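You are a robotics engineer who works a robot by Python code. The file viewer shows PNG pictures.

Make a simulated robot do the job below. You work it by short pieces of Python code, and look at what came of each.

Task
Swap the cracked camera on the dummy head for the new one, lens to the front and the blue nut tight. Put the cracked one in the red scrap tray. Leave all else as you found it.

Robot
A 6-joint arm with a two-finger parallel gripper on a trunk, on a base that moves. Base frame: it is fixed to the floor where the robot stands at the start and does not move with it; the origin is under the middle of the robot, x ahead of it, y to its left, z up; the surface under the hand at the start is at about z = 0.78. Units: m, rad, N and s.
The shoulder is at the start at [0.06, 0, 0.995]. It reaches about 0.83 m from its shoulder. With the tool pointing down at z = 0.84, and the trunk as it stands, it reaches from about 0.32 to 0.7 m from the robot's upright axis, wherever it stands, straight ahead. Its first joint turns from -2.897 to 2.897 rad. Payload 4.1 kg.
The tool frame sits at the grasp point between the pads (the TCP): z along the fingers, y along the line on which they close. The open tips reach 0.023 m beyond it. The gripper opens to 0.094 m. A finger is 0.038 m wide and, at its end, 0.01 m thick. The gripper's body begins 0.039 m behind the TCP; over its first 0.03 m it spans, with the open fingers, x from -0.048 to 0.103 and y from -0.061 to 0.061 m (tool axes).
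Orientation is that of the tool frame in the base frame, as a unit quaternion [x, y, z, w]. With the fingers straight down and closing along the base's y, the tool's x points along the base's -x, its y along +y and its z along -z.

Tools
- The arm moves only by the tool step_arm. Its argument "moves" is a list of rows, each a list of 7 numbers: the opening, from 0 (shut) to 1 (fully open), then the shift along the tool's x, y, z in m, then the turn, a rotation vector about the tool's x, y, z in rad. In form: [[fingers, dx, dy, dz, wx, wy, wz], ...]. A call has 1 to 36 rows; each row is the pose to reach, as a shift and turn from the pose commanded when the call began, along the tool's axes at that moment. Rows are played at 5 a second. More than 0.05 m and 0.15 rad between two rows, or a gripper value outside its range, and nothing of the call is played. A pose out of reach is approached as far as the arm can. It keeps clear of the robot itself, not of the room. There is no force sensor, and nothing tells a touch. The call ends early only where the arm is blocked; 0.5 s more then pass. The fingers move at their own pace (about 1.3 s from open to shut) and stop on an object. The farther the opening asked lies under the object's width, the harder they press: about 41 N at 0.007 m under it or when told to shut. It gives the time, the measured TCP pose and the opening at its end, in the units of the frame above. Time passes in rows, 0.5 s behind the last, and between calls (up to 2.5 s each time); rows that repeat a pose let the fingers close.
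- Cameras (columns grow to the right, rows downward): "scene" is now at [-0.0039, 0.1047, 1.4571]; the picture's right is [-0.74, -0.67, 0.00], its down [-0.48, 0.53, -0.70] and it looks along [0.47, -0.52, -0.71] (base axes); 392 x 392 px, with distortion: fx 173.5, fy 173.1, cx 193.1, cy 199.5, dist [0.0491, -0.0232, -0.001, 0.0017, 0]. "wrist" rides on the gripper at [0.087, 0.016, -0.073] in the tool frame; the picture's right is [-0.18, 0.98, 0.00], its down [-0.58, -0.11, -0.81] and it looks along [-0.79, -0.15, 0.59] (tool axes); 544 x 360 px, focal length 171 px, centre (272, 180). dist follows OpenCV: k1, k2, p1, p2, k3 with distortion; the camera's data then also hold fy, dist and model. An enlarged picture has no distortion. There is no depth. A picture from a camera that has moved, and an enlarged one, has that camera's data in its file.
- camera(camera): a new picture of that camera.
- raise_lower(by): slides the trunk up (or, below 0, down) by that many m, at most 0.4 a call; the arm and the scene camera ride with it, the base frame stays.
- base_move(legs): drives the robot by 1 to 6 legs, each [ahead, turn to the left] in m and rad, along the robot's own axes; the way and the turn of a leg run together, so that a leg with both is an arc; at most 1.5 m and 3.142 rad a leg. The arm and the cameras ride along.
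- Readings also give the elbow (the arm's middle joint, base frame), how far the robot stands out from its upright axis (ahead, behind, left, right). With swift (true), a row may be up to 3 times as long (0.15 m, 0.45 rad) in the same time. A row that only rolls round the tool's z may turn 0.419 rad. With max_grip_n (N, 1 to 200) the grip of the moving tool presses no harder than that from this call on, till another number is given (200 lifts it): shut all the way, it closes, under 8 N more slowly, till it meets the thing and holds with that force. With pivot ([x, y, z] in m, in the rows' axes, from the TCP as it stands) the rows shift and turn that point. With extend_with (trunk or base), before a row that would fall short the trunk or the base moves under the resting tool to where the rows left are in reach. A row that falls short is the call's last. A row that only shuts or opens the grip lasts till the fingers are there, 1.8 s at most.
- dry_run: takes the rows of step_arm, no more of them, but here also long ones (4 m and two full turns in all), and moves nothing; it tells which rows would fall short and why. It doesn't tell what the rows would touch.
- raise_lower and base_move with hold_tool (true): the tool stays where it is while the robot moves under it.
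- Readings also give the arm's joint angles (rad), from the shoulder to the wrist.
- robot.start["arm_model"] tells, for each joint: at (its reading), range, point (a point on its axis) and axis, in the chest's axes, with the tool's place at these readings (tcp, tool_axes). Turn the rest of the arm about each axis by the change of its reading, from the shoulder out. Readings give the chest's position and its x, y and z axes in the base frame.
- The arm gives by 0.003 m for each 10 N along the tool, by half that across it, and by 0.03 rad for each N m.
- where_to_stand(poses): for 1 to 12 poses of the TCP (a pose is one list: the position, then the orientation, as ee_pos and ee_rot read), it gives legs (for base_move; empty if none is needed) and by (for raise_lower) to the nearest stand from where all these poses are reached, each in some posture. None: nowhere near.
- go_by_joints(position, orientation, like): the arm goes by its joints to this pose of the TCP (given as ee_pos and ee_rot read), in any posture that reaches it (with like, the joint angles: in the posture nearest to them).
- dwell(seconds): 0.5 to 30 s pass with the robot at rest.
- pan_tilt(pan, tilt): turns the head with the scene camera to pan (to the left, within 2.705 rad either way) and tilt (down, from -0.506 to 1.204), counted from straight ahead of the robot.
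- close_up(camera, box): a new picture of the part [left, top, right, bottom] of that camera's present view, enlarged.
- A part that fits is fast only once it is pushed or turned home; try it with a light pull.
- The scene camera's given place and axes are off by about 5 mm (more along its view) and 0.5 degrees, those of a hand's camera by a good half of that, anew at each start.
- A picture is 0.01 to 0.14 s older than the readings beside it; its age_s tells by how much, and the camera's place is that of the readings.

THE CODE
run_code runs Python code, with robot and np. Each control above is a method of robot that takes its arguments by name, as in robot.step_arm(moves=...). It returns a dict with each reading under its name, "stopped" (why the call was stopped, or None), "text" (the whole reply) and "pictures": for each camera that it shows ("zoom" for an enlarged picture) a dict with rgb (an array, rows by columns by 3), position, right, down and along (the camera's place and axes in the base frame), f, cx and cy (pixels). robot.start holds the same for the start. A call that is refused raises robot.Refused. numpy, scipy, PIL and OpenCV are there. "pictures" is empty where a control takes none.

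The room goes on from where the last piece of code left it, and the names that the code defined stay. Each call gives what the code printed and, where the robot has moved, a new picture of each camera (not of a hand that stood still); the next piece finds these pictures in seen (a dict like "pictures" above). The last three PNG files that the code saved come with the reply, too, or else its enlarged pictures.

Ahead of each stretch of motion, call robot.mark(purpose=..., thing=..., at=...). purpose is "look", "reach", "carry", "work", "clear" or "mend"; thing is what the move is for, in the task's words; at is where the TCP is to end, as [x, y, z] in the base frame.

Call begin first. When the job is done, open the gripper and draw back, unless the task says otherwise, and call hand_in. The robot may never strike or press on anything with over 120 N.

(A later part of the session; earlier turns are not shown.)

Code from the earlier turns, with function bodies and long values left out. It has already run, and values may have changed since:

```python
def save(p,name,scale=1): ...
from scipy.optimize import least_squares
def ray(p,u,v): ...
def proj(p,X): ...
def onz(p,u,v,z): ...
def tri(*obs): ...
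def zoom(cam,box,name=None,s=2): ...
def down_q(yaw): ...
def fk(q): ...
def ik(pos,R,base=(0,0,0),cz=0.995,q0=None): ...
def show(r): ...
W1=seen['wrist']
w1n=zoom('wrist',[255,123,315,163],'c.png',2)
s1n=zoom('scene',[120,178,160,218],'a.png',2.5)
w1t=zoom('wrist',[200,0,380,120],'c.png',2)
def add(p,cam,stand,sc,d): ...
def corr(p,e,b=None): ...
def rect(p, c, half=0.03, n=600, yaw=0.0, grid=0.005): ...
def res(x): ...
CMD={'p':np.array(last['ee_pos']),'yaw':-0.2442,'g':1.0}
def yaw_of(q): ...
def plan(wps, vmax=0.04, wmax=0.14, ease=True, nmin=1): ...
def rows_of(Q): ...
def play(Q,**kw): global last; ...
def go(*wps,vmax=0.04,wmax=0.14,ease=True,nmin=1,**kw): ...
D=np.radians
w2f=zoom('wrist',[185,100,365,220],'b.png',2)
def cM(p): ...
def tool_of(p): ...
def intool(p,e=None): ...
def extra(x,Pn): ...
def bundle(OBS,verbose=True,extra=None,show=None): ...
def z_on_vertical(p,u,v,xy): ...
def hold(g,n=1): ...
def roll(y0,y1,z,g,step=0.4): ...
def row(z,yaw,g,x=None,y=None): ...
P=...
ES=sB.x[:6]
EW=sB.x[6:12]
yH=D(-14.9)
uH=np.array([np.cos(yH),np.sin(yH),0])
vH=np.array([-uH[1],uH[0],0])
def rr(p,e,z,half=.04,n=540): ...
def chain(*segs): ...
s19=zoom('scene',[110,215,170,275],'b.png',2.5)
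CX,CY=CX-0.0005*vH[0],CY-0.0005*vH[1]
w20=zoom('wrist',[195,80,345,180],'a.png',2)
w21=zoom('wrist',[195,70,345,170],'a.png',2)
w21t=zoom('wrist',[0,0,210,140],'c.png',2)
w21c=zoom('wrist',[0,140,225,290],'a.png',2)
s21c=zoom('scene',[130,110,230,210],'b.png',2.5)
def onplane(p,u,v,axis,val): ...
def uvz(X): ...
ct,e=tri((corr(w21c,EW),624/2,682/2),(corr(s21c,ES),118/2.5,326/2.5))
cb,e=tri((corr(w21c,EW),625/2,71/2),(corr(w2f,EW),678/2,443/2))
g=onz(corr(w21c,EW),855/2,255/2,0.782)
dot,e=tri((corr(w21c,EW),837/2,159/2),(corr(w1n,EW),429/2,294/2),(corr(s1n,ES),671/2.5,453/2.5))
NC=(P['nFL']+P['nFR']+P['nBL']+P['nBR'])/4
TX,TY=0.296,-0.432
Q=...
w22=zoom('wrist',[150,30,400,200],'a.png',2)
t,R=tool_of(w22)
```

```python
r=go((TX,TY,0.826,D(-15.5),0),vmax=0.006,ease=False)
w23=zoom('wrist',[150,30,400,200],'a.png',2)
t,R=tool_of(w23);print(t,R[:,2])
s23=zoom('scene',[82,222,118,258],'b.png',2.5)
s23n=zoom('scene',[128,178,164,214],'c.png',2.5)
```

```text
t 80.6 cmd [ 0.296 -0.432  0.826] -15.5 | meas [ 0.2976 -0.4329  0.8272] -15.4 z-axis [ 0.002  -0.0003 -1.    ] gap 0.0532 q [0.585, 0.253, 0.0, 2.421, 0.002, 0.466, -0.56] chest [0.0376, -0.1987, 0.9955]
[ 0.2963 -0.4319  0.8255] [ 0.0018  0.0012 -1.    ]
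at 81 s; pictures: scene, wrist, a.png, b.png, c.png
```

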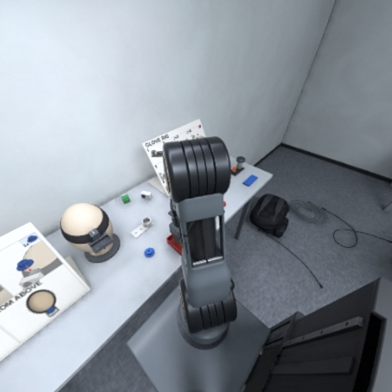

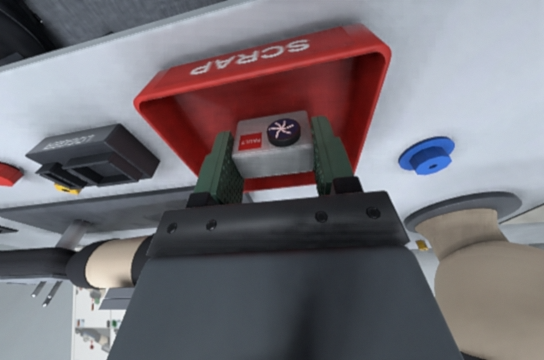

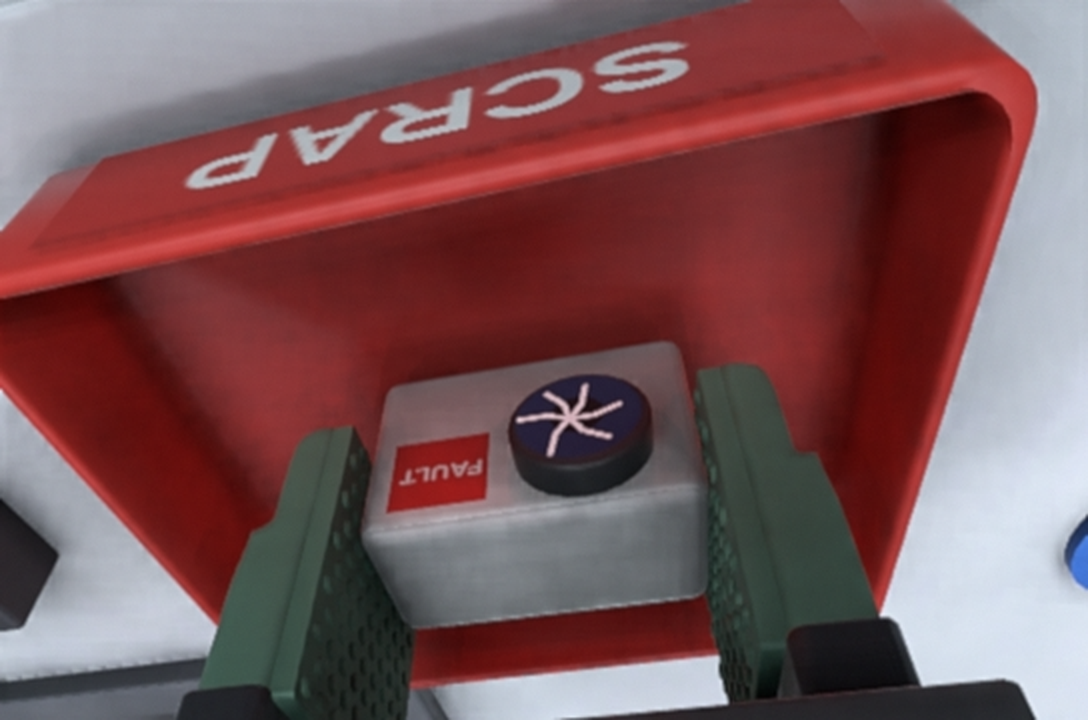

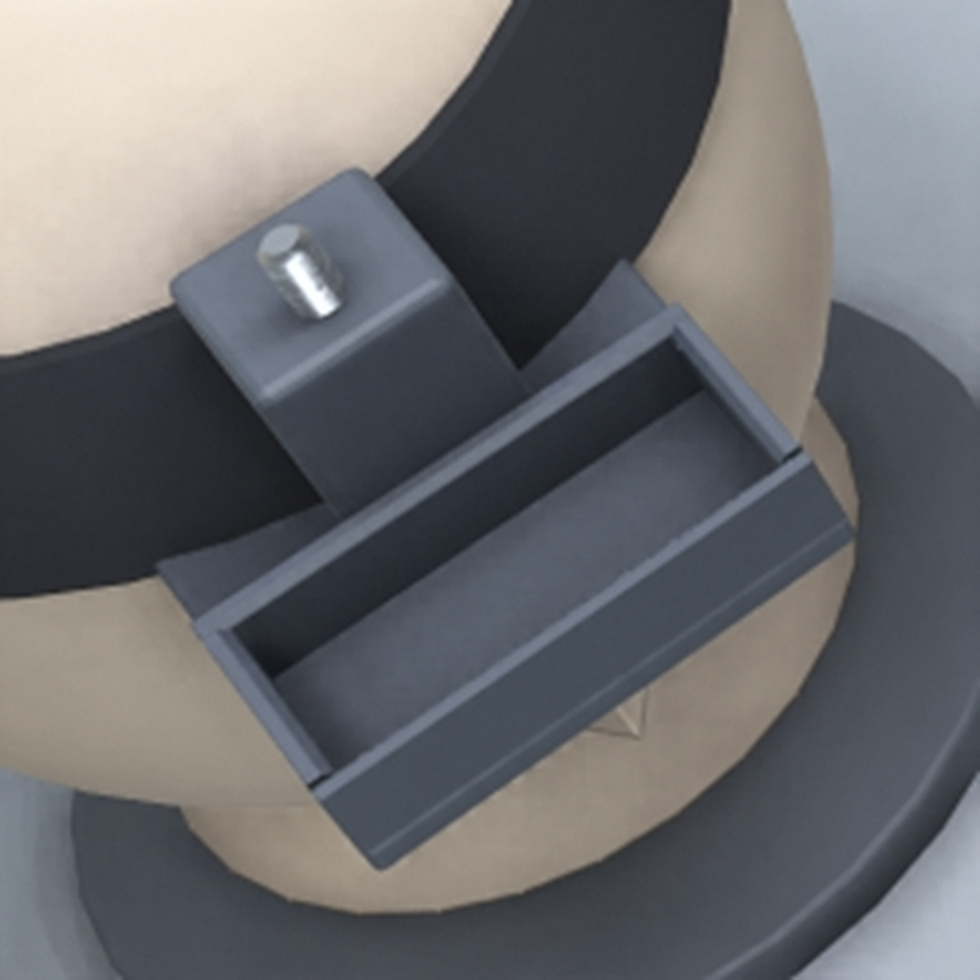

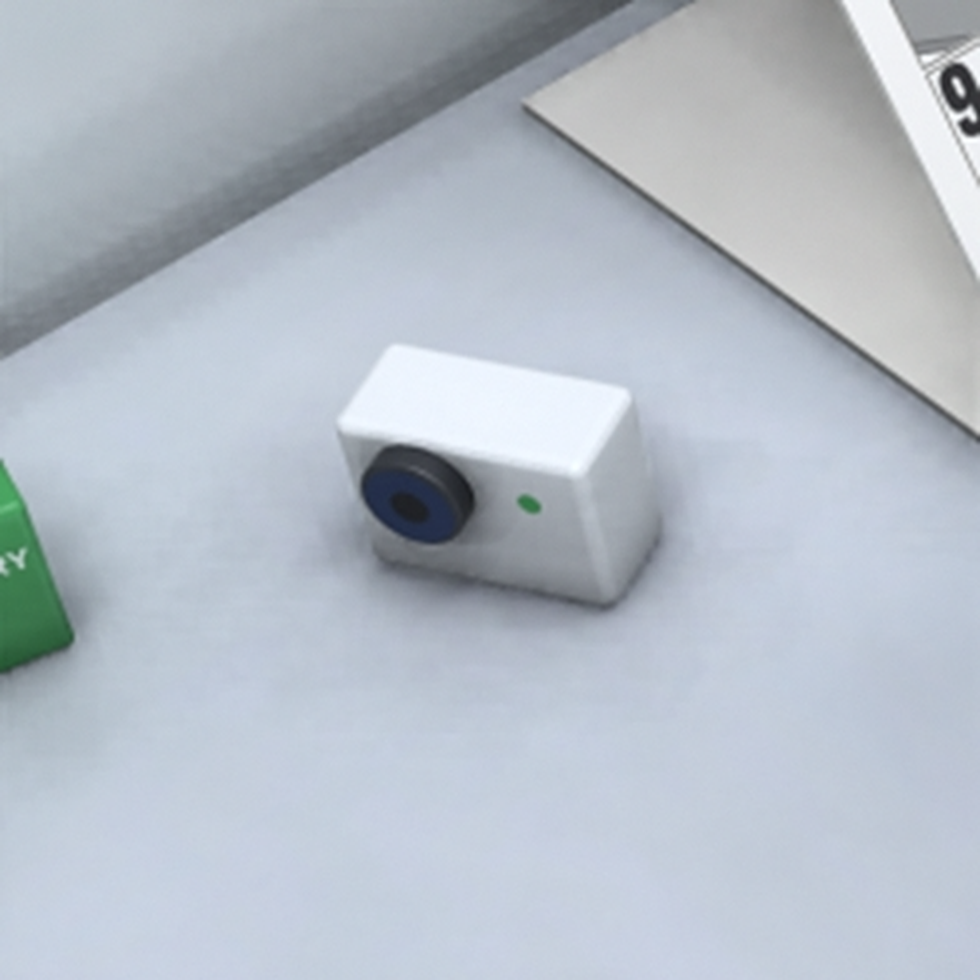

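```python
robot.mark(purpose='clear',thing='cracked camera',at=[TX,TY,0.875])
r=play(hold(0.069))
w24=zoom('wrist',[150,30,400,200],'c.png',2)
yN=D(-76.4)
robot.mark(purpose='reach',thing='new camera',at=[0.6097,-0.5653,0.823])
Q=plan([(TX,TY,0.872,D(-15.5),0.069),(0.335,-0.432,0.925,D(-24),0.069),(0.49,-0.48,0.935,D(-55),0.07),(0.592,-0.548,0.895,D(-74),0.07),(0.6092,-0.565,0.862,yN,0.07)],vmax=0.04);print(Q)
print(robot.dry_run(moves=rows_of(Q))['text'])
r=play(Q)
w25=zoom('wrist',[200,60,350,180],'a.png',2)
t,R=tool_of(w25);print(t,R[:,2])
save(rect(intool(w25),[0,0,t[2]-0.8195],0.045,720,np.pi)[:,::-1].copy(),'b.png')
```

```text
t 81.4 cmd [ 0.296 -0.432  0.826] -15.5 | meas [ 0.2973 -0.4327  0.8272] -15.4 z-axis [ 0.002  -0.0003 -1.    ] gap 0.0691 q [0.585, 0.253, 0.0, 2.423, 0.002, 0.464, -0.56] chest [0.0375, -0.1986, 0.9955]
[[ 0.296  -0.432   0.8472 -0.2705  0.7317]
 [ 0.2988 -0.432   0.8854 -0.2814  0.7317]
 [ 0.3206 -0.432   0.9168 -0.365   0.7317]
 [ 0.356  -0.434   0.9281 -0.4952  0.7325]
 [ 0.3933 -0.4431  0.9316 -0.6276  0.7355]
 [ 0.4298 -0.4554  0.9337 -0.7547  0.7389]
 [ 0.4657 -0.4695  0.9348 -0.8777  0.7416]
 [ 0.5009 -0.4852  0.9345 -0.9966  0.7423]
 [ 0.5336 -0.5042  0.9275 -1.1073  0.7423]
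 [ 0.5635 -0.5251  0.9148 -1.206   0.7423]
 [ 0.5901 -0.5463  0.8968 -1.2864  0.7423]
 [ 0.6047 -0.56    0.8737 -1.3237  0.7423]
 [ 0.6092 -0.565   0.862  -1.3334  0.7423]]
every row is in reach
t 84.5 cmd [ 0.6092 -0.565   0.862 ] -76.4 | meas [ 0.6107 -0.5665  0.861 ] -76.6 z-axis [-0.0031  0.0025 -1.    ] gap 0.0691 q [0.358, 1.08, 0.0, 0.812, -0.002, 1.251, 0.737] chest [0.0375, -0.1986, 0.9955]
[ 0.6096 -0.5656  0.8606] [-0.0038  0.0012 -1.    ]
at 84 s; pictures: scene, wrist, c.png, a.png, b.png
```

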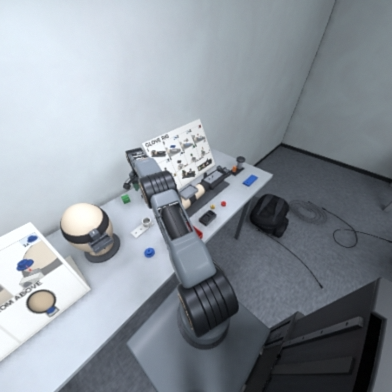

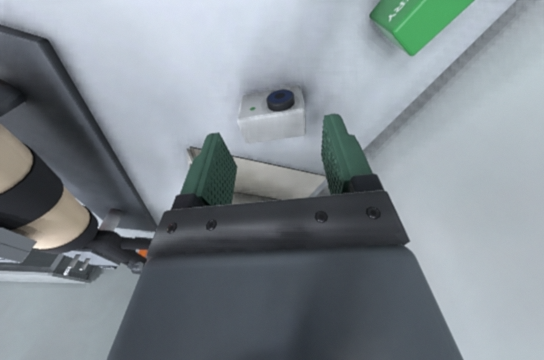

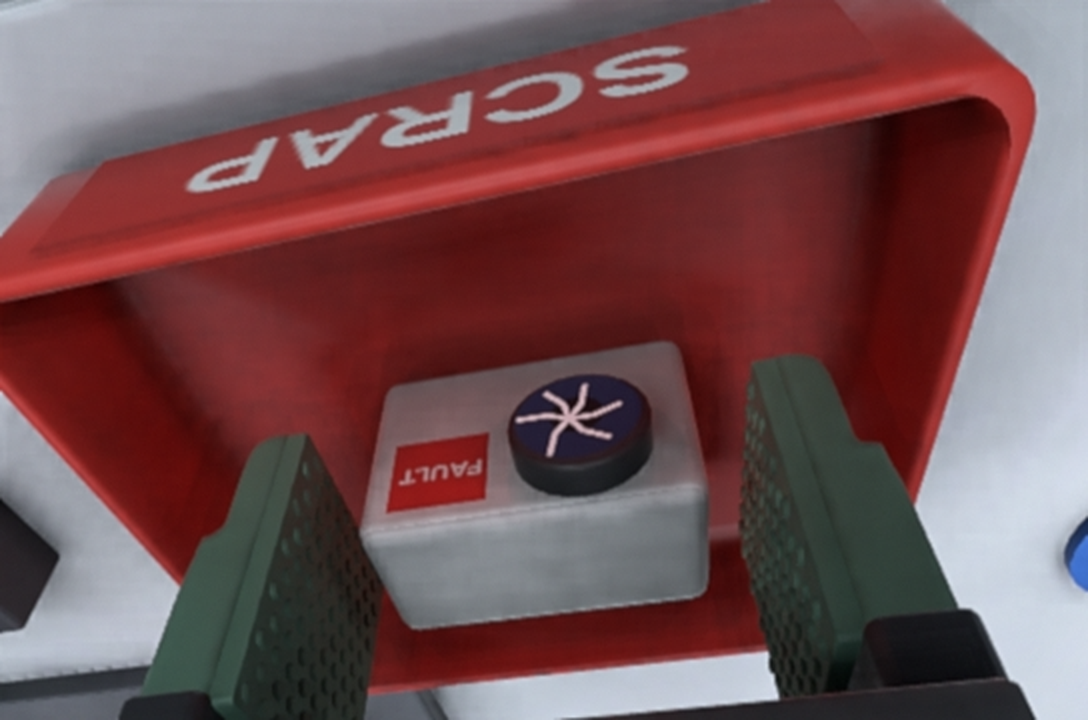

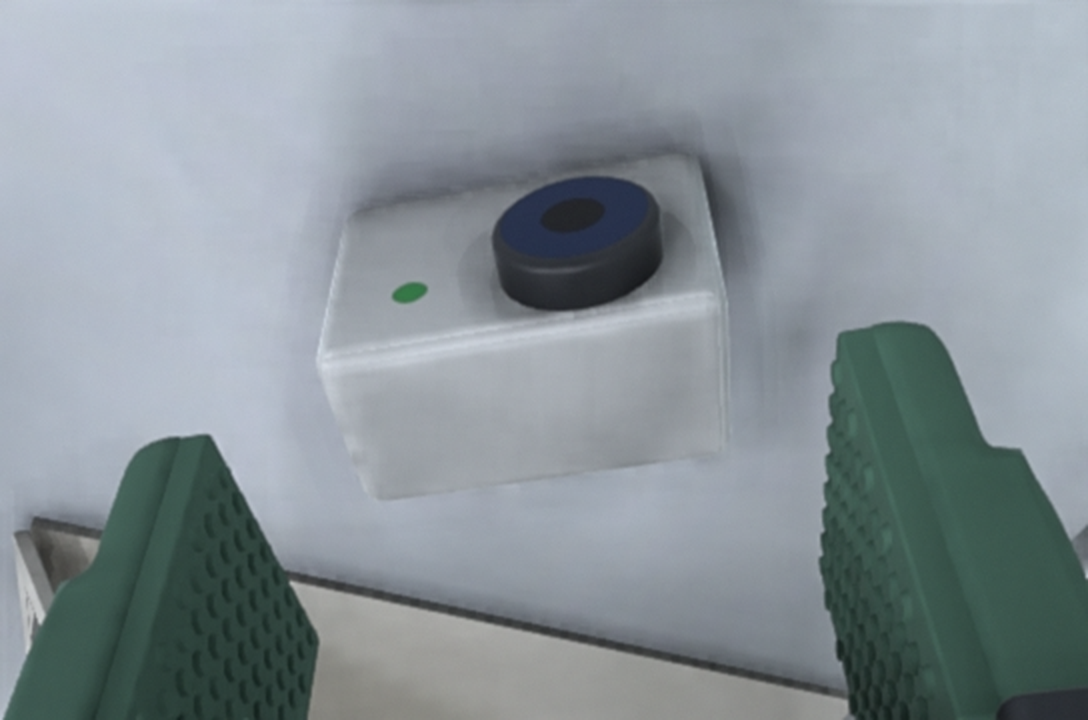

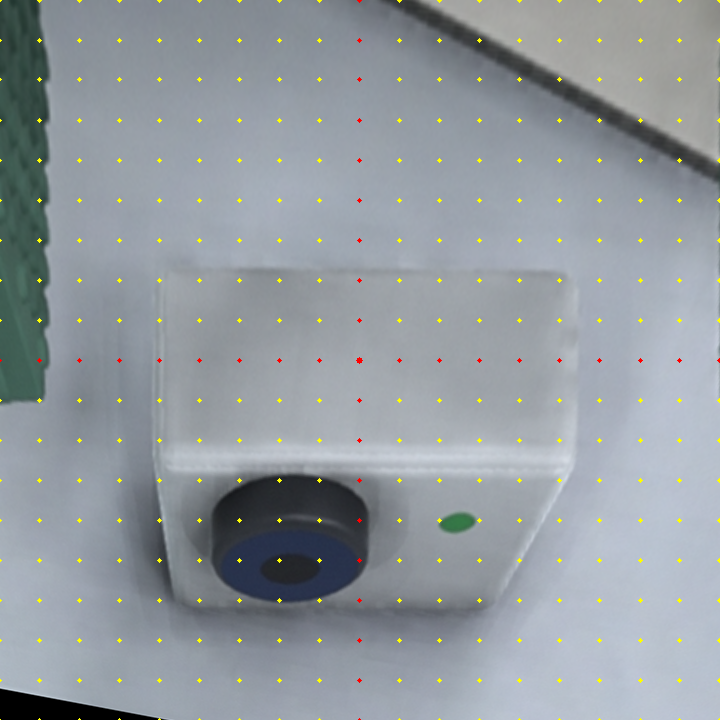

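```python
Rn=down_q(yN)
tgt=CMD['p']+Rn.apply([0.0006,-0.0005,0]);tgt[2]=0.8238
Q=plan([(*tgt,yN-D(0.2),0.066)],vmax=0.012)
Qc=Q[-1:].copy();Qc[:,4]=0
r=play(np.vstack([Q,Q[-1:],Qc]))
w26=zoom('wrist',[195,70,345,170],'a.png',2)
t,R=tool_of(w26);print(t,R[:,2])
save((0.5*w26['rgb']+0.5*w21['rgb']).astype(np.uint8),'b.png',2)
```

```text
t 86.6 cmd [ 0.6086 -0.5645  0.8238] -76.6 | meas [ 0.609  -0.5656  0.8239] -76.76 z-axis [-0.0012 -0.0016 -1.    ] gap 0.0533 q [0.358, 1.134, 0.0, 0.822, -0.002, 1.189, 0.737] chest [0.0376, -0.1986, 0.9955]
[ 0.6091 -0.5658  0.8232] [-0.0045 -0.0004 -1.    ]
at 87 s; pictures: scene, wrist, a.png, b.png
```

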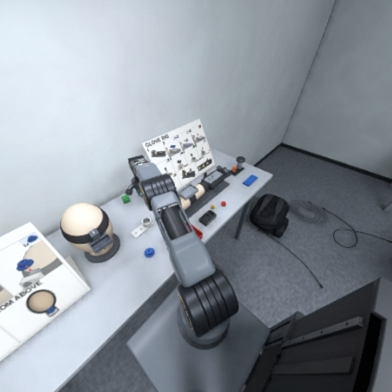

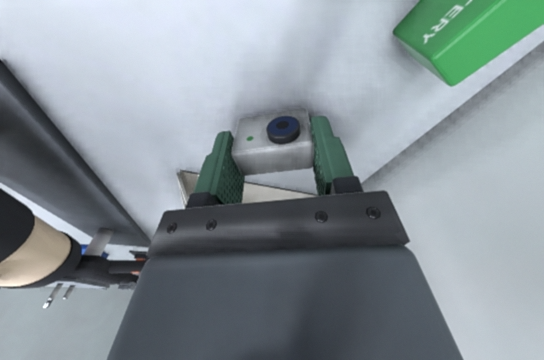

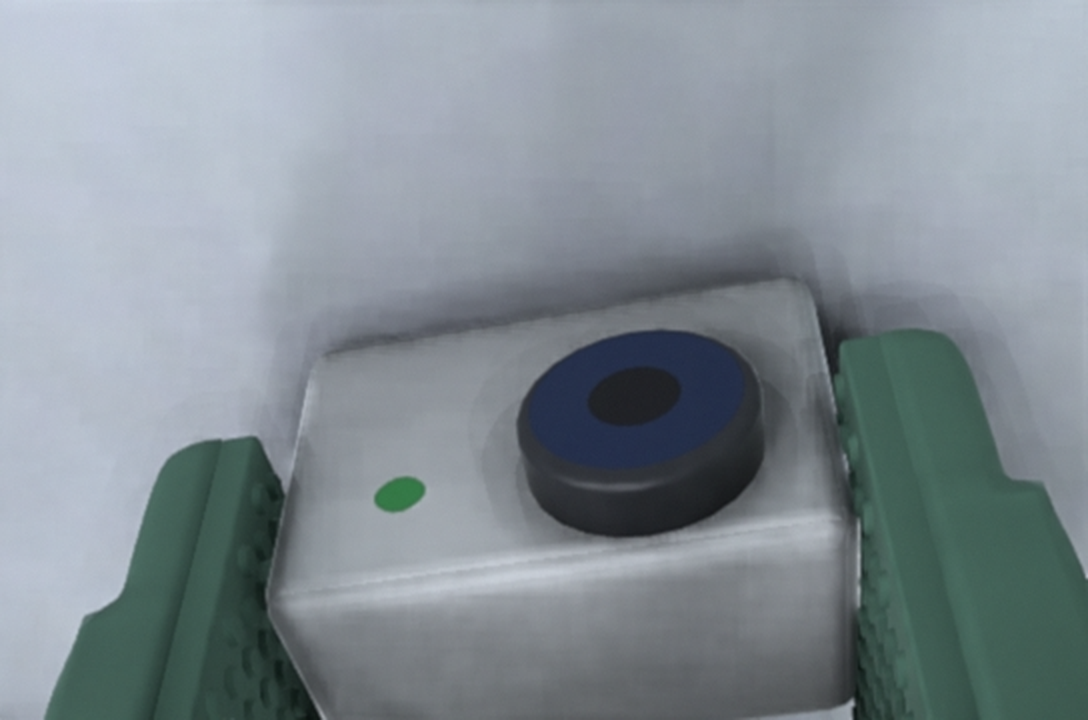

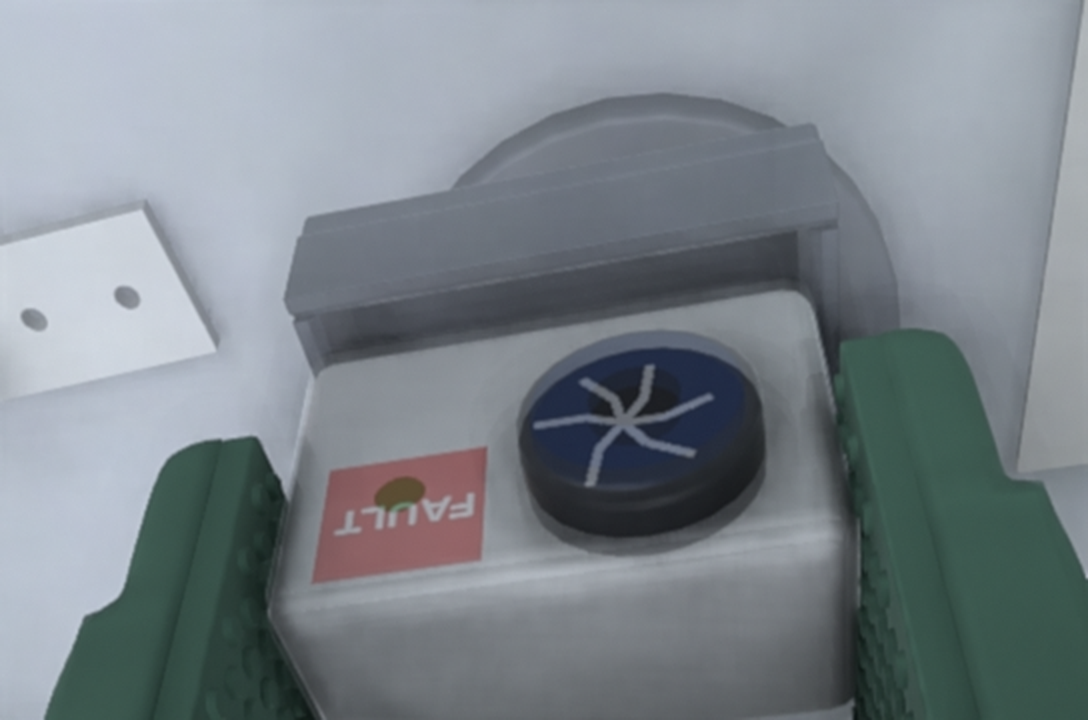

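```python
def xy(u,v): return (u*uH+v*vH)[:2]
print(uvz(np.array([CX,CY,1])))
robot.mark(purpose='carry',thing='new camera (into the pocket on the dummy head)',at=[CX,CY,0.995])
p0=CMD['p']
Q=plan([(p0[0],p0[1],0.862,CMD['yaw'],0),(0.58,-0.525,0.92,D(-69),0),(*xy(0.56,-0.265),0.995,D(-42),0),(*xy(0.492,-0.165),1.032,D(-20),0),(*xy(0.494,-0.098),1.036,yH,0),(CX,CY,1.0152,yH,0)],vmax=0.035);print(Q)
print(robot.dry_run(moves=rows_of(Q))['text'])
r=play(Q)
w27=zoom('wrist',[195,70,345,170],'a.png',2)
t,R=tool_of(w27);print(t,R[:,2])
save((0.5*w27['rgb']+0.5*w21['rgb']).astype(np.uint8),'b.png',2)
s27=zoom('scene',[70,200,130,260],'c.png',2.5)
```

```text
[ 0.5021 -0.0832  1.    ]
[[ 0.6086 -0.5645  0.8421 -1.3369  0.    ]
 [ 0.6068 -0.562   0.8748 -1.3286  0.    ]
 [ 0.5947 -0.5449  0.9003 -1.2719  0.    ]
 [ 0.5792 -0.524   0.921  -1.2007  0.    ]
 [ 0.5608 -0.503   0.9389 -1.124   0.    ]
 [ 0.54   -0.4818  0.9537 -1.0428  0.    ]
 [ 0.5185 -0.4599  0.9666 -0.9578  0.    ]
 [ 0.4979 -0.4367  0.9784 -0.8686  0.    ]
 [ 0.4796 -0.4116  0.99   -0.7745  0.    ]
 [ 0.4649 -0.3842  1.0018 -0.674   0.    ]
 [ 0.4513 -0.3562  1.0133 -0.5655  0.    ]
 [ 0.4399 -0.3267  1.0235 -0.459   0.    ]
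 [ 0.4334 -0.295   1.0308 -0.3682  0.    ]
 [ 0.4364 -0.2623  1.034  -0.3072  0.    ]
 [ 0.4474 -0.231   1.0358 -0.2651  0.    ]
 [ 0.4593 -0.213   1.0253 -0.2601  0.    ]
 [ 0.4638 -0.2095  1.0152 -0.2601  0.    ]]
every row is in reach
t 90.5 cmd [ 0.4638 -0.2095  1.0152] -14.9 | meas [ 0.4657 -0.2125  1.0148] -14.82 z-axis [-0.0022 -0.0017 -1.    ] gap 0.0533 q [-0.25, 0.042, 0.0, 1.976, -0.002, 1.126, 0.265] chest [0.0375, -0.1985, 0.9955]
[ 0.4632 -0.2111  1.0141] [-0.0029 -0.004  -1.    ]
at 90 s; pictures: scene, wrist, a.png, b.png, c.png
```

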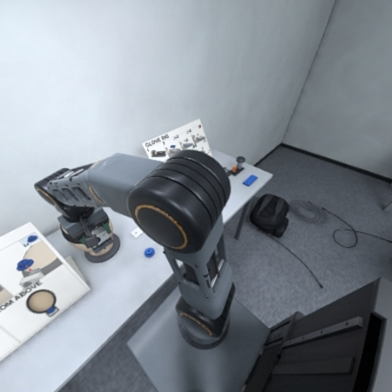

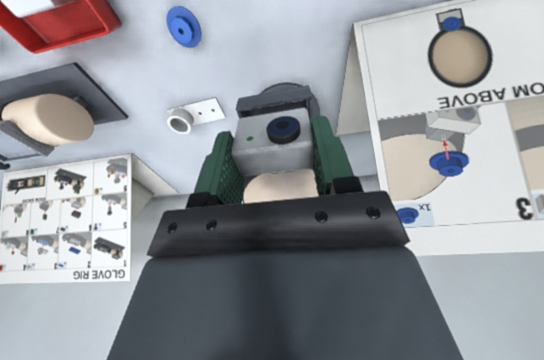

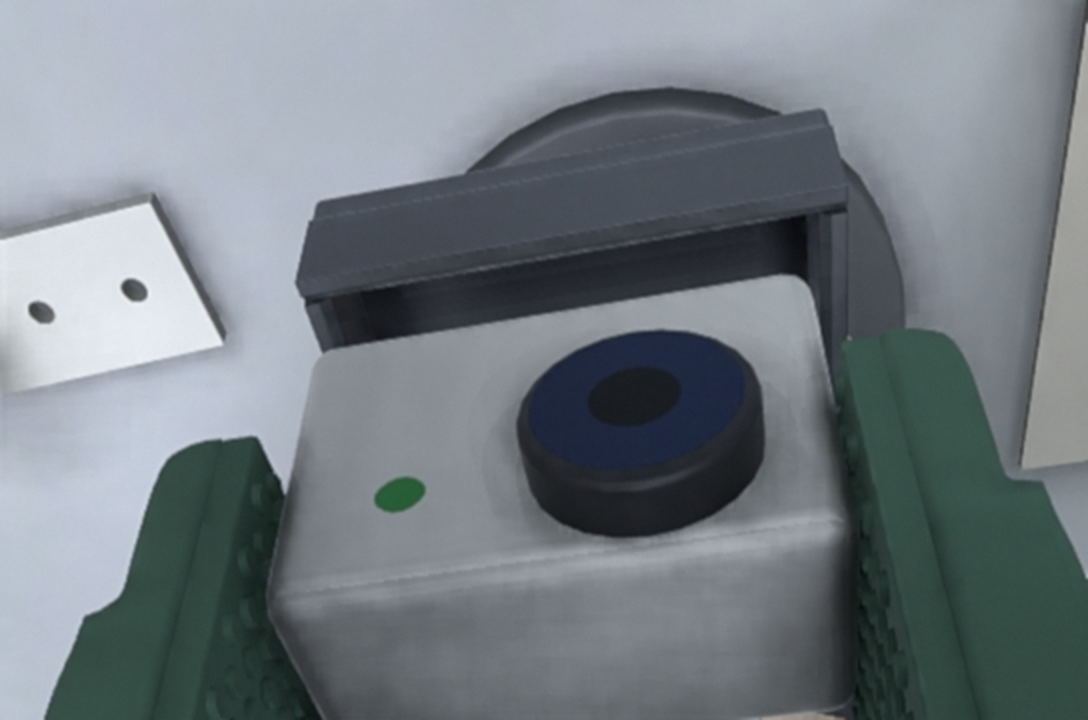

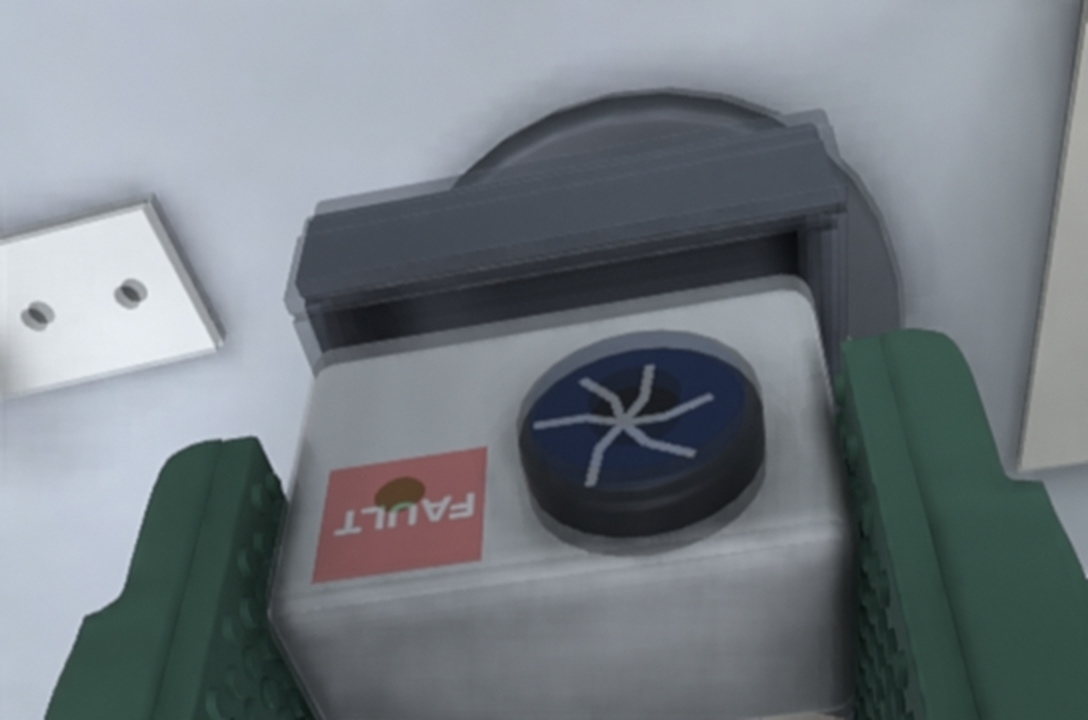

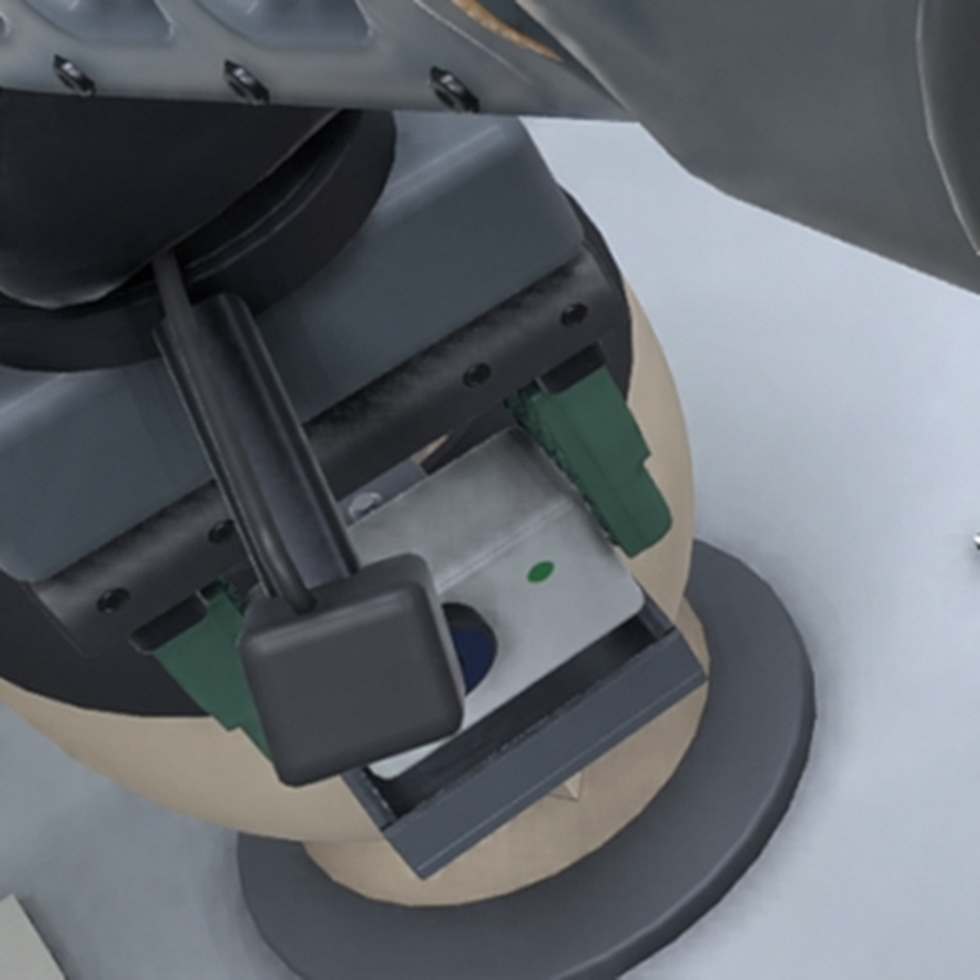

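```python
CX2,CY2=CX+0.0008*vH[0],CY+0.0008*vH[1]
r=play(np.vstack([row(1.0115,yH,0,CX2,CY2),row(1.0075,yH,0,CX2,CY2),row(1.0035,yH,0,CX2,CY2)]))
w28=zoom('wrist',[195,70,345,170],'a.png',2)
t,R=tool_of(w28);print(t,R[:,2])
s28=zoom('scene',[70,200,130,260],'c.png',2.5)
```

```text
t 91.4 cmd [ 0.464  -0.2087  1.0035] -14.9 | meas [ 0.4632 -0.21    1.0043] -14.82 z-axis [ 0.0017 -0.0022 -1.    ] gap 0.0533 q [-0.255, 0.054, 0.0, 1.995, -0.003, 1.093, 0.271] chest [0.0377, -0.1986, 0.9957]
[ 0.465  -0.2094  1.0049] [ 0.0014 -0.0031 -1.    ]
at 91 s; pictures: scene, wrist, a.png, c.png
```

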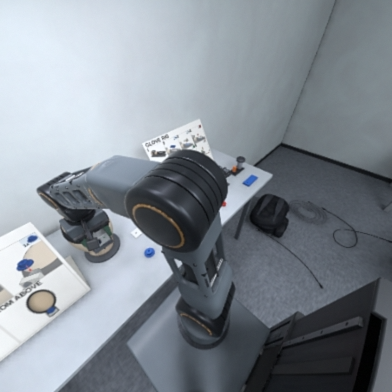

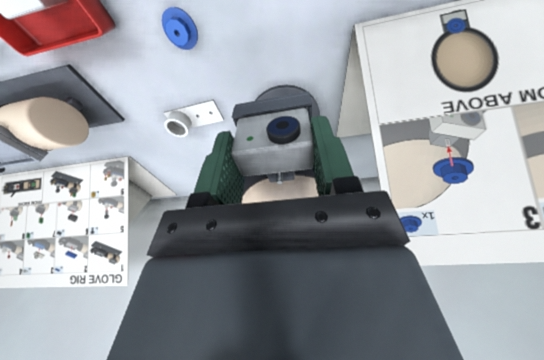

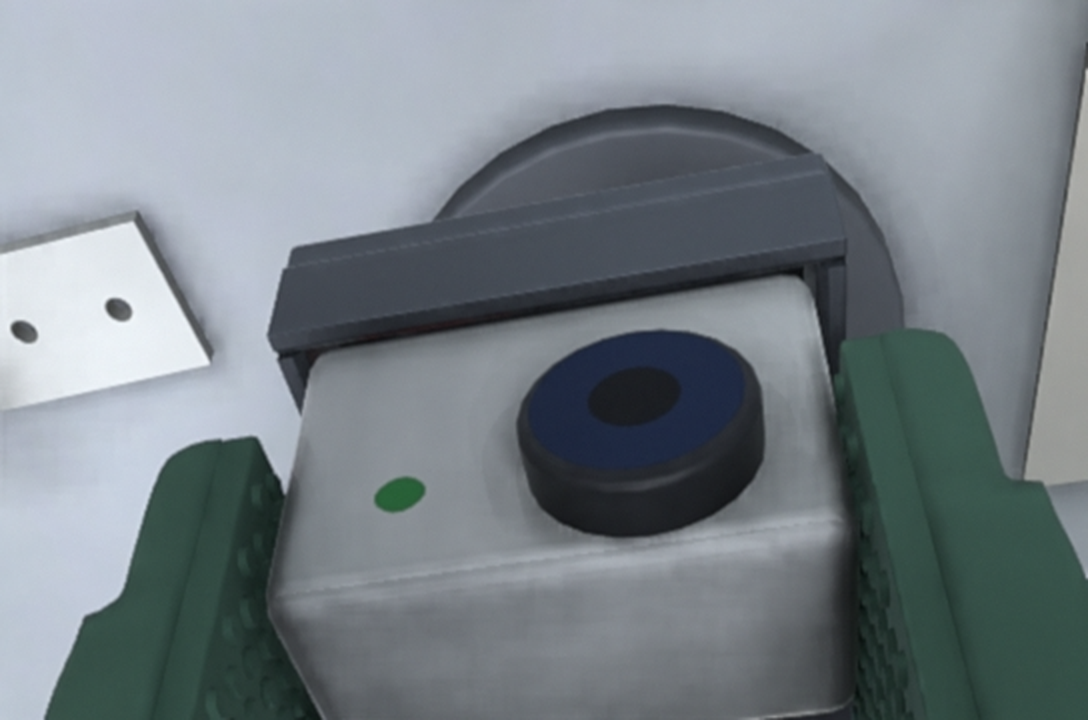

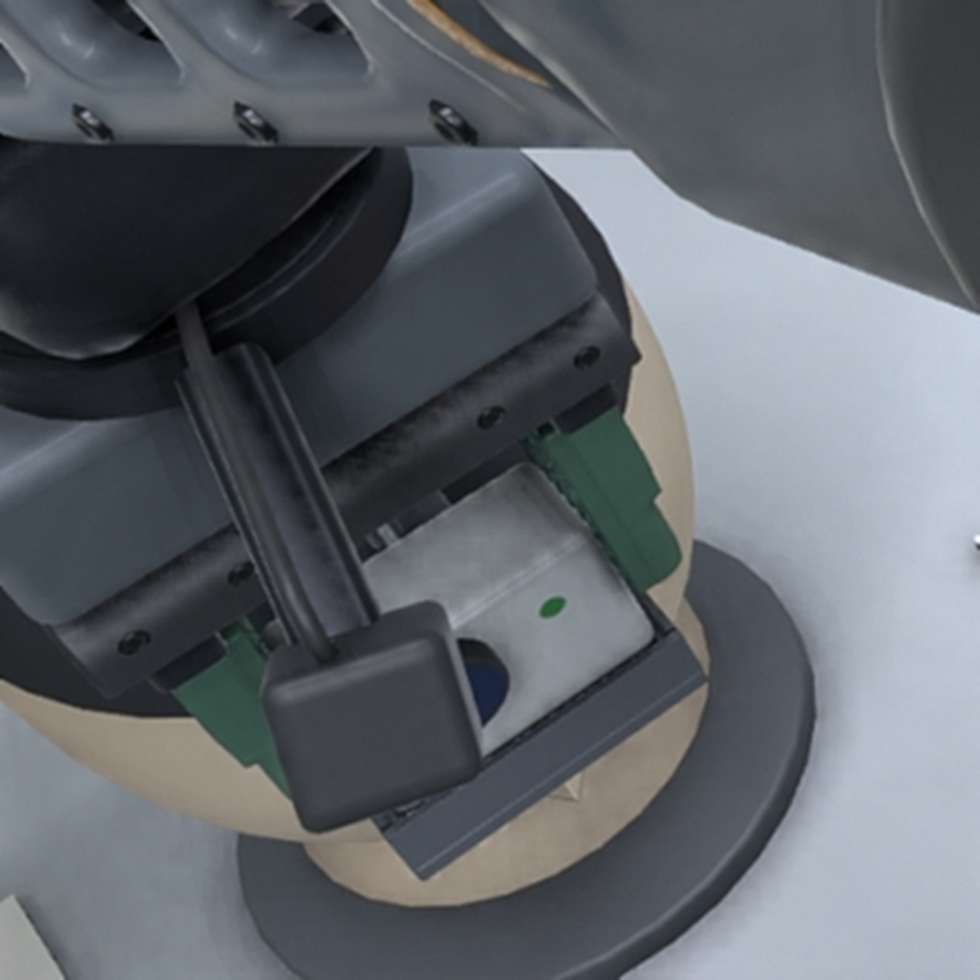

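```python
def pocket_in_tool(p,L,Rr):
    out=[]
    t,R=tool_of(p)
    def f(x):
        a=np.array([x[0],x[1]+0.0302,x[2]]);b=np.array([x[0],x[1]-0.0302,x[2]])
        a[0]+=x[3];b[0]-=x[3]
        return (2*proj(intool(p),np.array([a,b]))-np.array([L,Rr])).ravel()
    s=least_squares(f,[0.016,0,0.04,0],x_scale=0.001);return s.x,t
print('w20',pocket_in_tool(w20,(867,240),(251,339)))
print('w21',pocket_in_tool(w21,(839,204),(284,301)))
print('w27',pocket_in_tool(w27,(848,188),(296,284)))
print('w28',pocket_in_tool(w28,(847,239),(267,338)))
```

```text
w20 (array([ 0.0168,  0.0005,  0.0287, -0.0001]), array([ 0.4638, -0.2083,  0.9922]))
w21 (array([ 0.0157,  0.0007,  0.0495, -0.0001]), array([ 0.4636, -0.2092,  1.0126]))
w27 (array([ 0.016 ,  0.0019,  0.0518, -0.0001]), array([ 0.4632, -0.2111,  1.0141]))
w28 (array([ 0.0168,  0.0004,  0.0411, -0.0001]), array([ 0.465 , -0.2094,  1.0049]))
at 91 s; pictures: none, as the robot has not moved
```

```python
robot.mark(purpose='work',thing='new camera (press home)',at=[CX2,CY2,0.994])
r=play(np.vstack([row(0.999,yH,0,CX2,CY2),row(0.995,yH,0,CX2,CY2),row(0.9915,yH,0,CX2,CY2)]))
w29=zoom('wrist',[195,80,345,180],'a.png',2)
t,R=tool_of(w29);print(t,R[:,2])
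save((0.5*w29['rgb']+0.5*w20['rgb']).astype(np.uint8),'b.png',2)
s29=zoom('scene',[70,200,130,260],'c.png',2.5)
```

```text
t 92.1 cmd [ 0.464  -0.2087  0.9915] -14.9 | meas [ 0.4657 -0.2111  0.9936] -14.82 z-axis [-0.0005 -0.004  -1.    ] gap 0.0533 q [-0.255, 0.07, 0.0, 2.012, -0.003, 1.059, 0.272] chest [0.0375, -0.1985, 0.9956]
[ 0.4639 -0.2089  0.992 ] [ 0.0014 -0.0027 -1.    ]
at 92 s; pictures: scene, wrist, a.png, b.png, c.png
```

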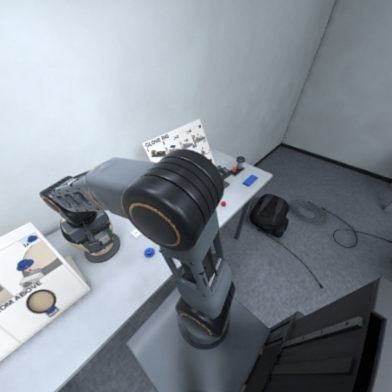

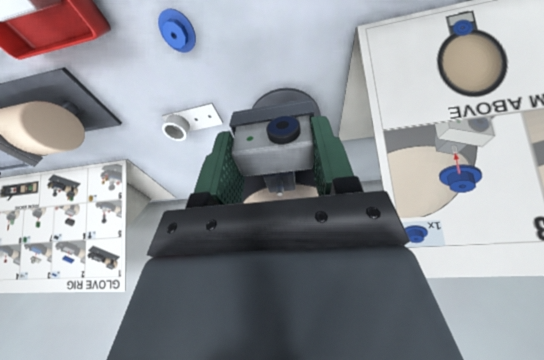

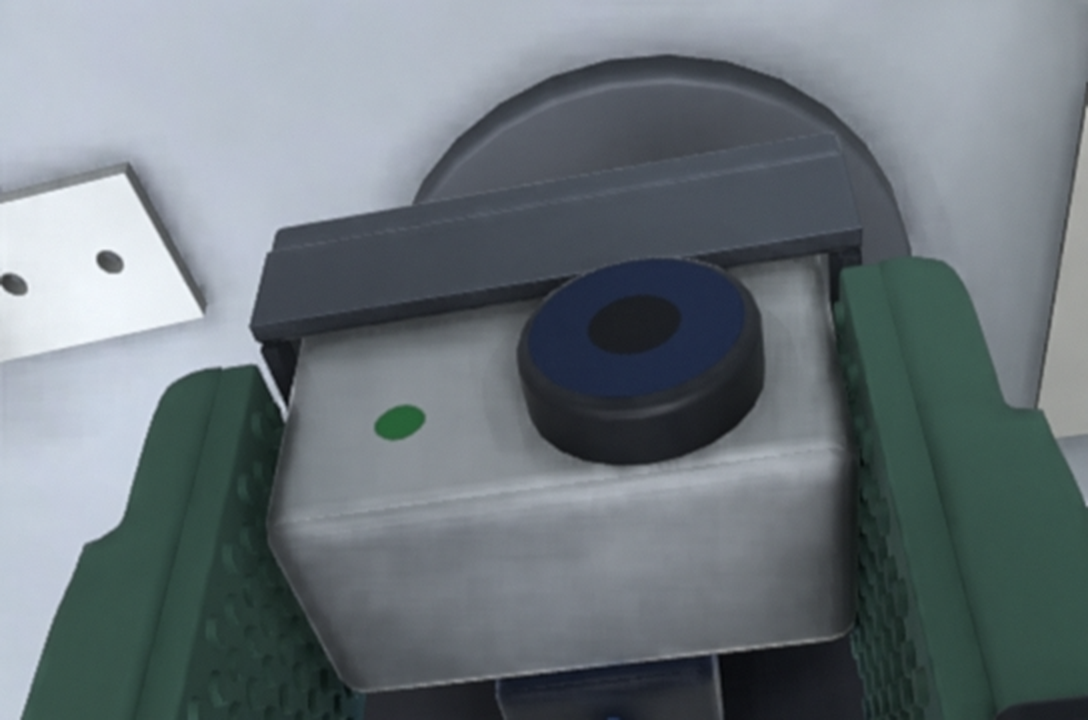

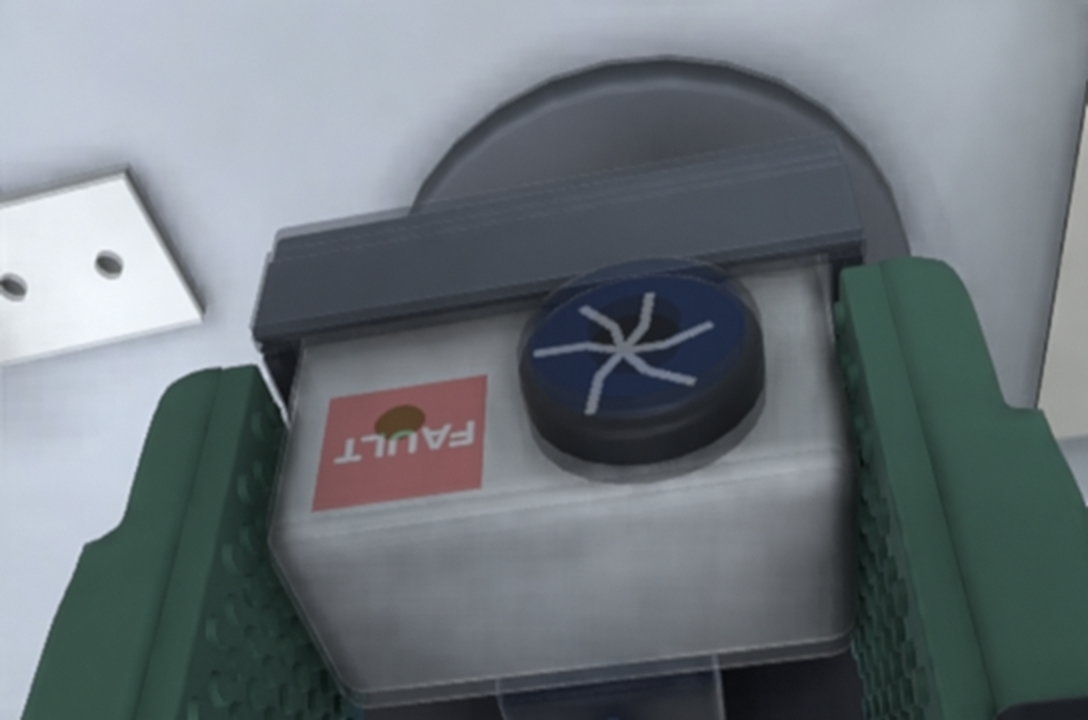

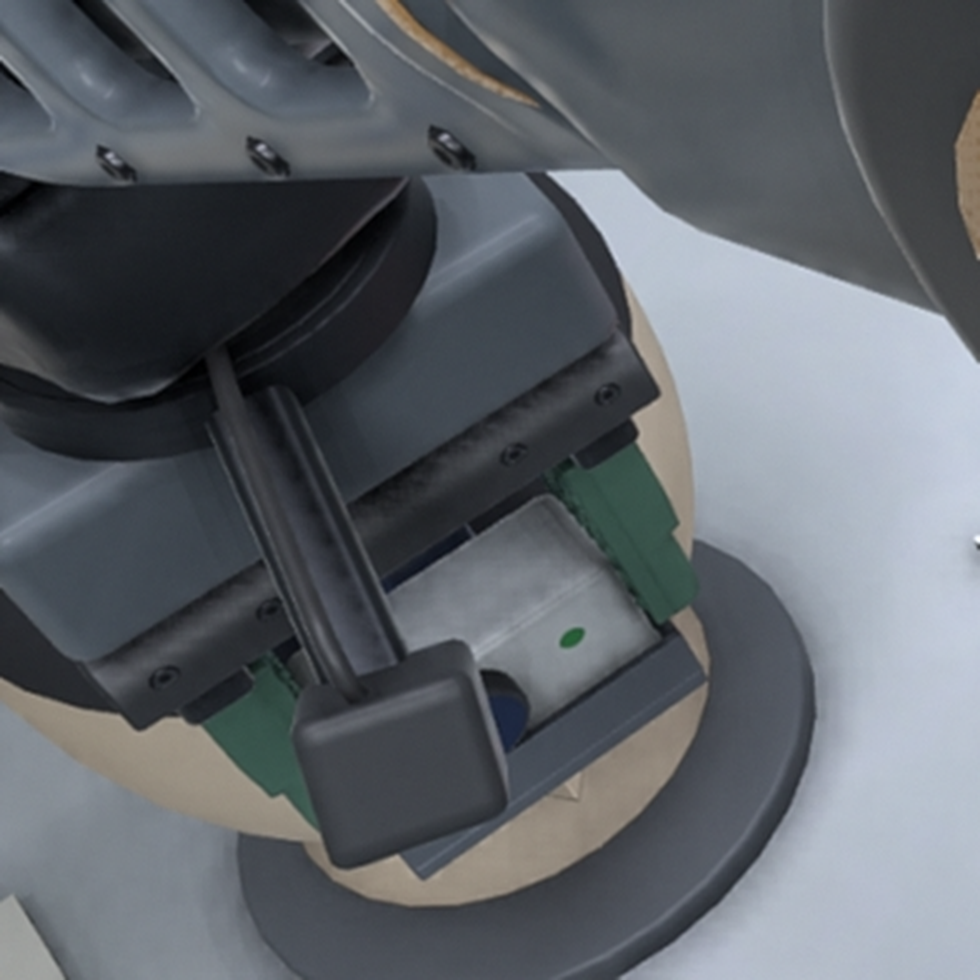

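```python
robot.mark(purpose='clear',thing='new camera',at=[CX2,CY2,1.03])
r=play(hold(0.068))
robot.mark(purpose='reach',thing='blue nut',at=[0.392,-0.312,0.809])
Q=plan([(CX2,CY2,1.026,yH,0.068),(0.44,-0.24,1.04,D(10),0.062),(0.40,-0.30,1.01,D(55),0.05),(0.392,-0.312,0.95,D(90),0.045),(0.392,-0.312,0.835,D(129),0.04)],vmax=0.025,wmax=0.145);print(Q)
print(robot.dry_run(moves=rows_of(Q))['text'])
r=play(Q)
w30=zoom('wrist',[215,90,335,170],'a.png',2)
t,R=tool_of(w30);print(t,R[:,2])
s30=zoom('scene',[70,200,130,260],'c.png',2.5)
save(rect(intool(w30),[0,0,t[2]-0.796],0.025,720,np.pi)[:,::-1].copy(),'b.png')
```

```text
t 93.1 cmd [ 0.464  -0.2087  0.9915] -14.9 | meas [ 0.4635 -0.2102  0.9921] -14.93 z-axis [-0.0005 -0.004  -1.    ] gap 0.0675 q [-0.253, 0.07, 0.0, 2.019, -0.003, 1.054, 0.271] chest [0.0375, -0.1986, 0.9955]
[[ 0.464  -0.2087  1.0047 -0.2601  0.7211]
 [ 0.4635 -0.2094  1.0287 -0.2505  0.7197]
 [ 0.4557 -0.2194  1.0358 -0.1108  0.6996]
 [ 0.4479 -0.2294  1.0388  0.0289  0.6792]
 [ 0.4403 -0.2396  1.04    0.1686  0.6584]
 [ 0.4324 -0.2509  1.0387  0.3084  0.6357]
 [ 0.4239 -0.2635  1.0351  0.4481  0.6111]
 [ 0.4156 -0.2761  1.0296  0.5878  0.5862]
 [ 0.4082 -0.2874  1.0228  0.7275  0.5625]
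 [ 0.4025 -0.2962  1.0152  0.8672  0.5417]
 [ 0.3991 -0.3014  1.0072  1.007   0.5251]
 [ 0.3964 -0.3054  0.9965  1.1467  0.5116]
 [ 0.3941 -0.3088  0.983   1.2864  0.4998]
 [ 0.3926 -0.3111  0.9675  1.4261  0.4887]
 [ 0.392  -0.312   0.9506  1.5659  0.4776]
 [ 0.392  -0.312   0.932   1.7056  0.4662]
 [ 0.392  -0.312   0.9105  1.8453  0.4551]
 [ 0.392  -0.312   0.8868  1.9838  0.4443]
 [ 0.392  -0.312   0.8627  2.1129  0.4345]
 [ 0.392  -0.312   0.8434  2.2102  0.4272]
 [ 0.392  -0.312   0.835   2.2515  0.4242]]
every row is in reach
t 98.1 cmd [ 0.392 -0.312  0.835] 129.0 | meas [ 0.3922 -0.3137  0.8351] 129.07 z-axis [-0.0017 -0.0036 -1.    ] gap 0.0401 q [0.08, 0.257, 0.0, 2.368, -0.005, 0.518, -2.571] chest [0.0375, -0.1986, 0.9955]
[ 0.3918 -0.3124  0.836 ] [-0.0034 -0.0007 -1.    ]
at 98 s; pictures: scene, wrist, a.png, c.png, b.png
```

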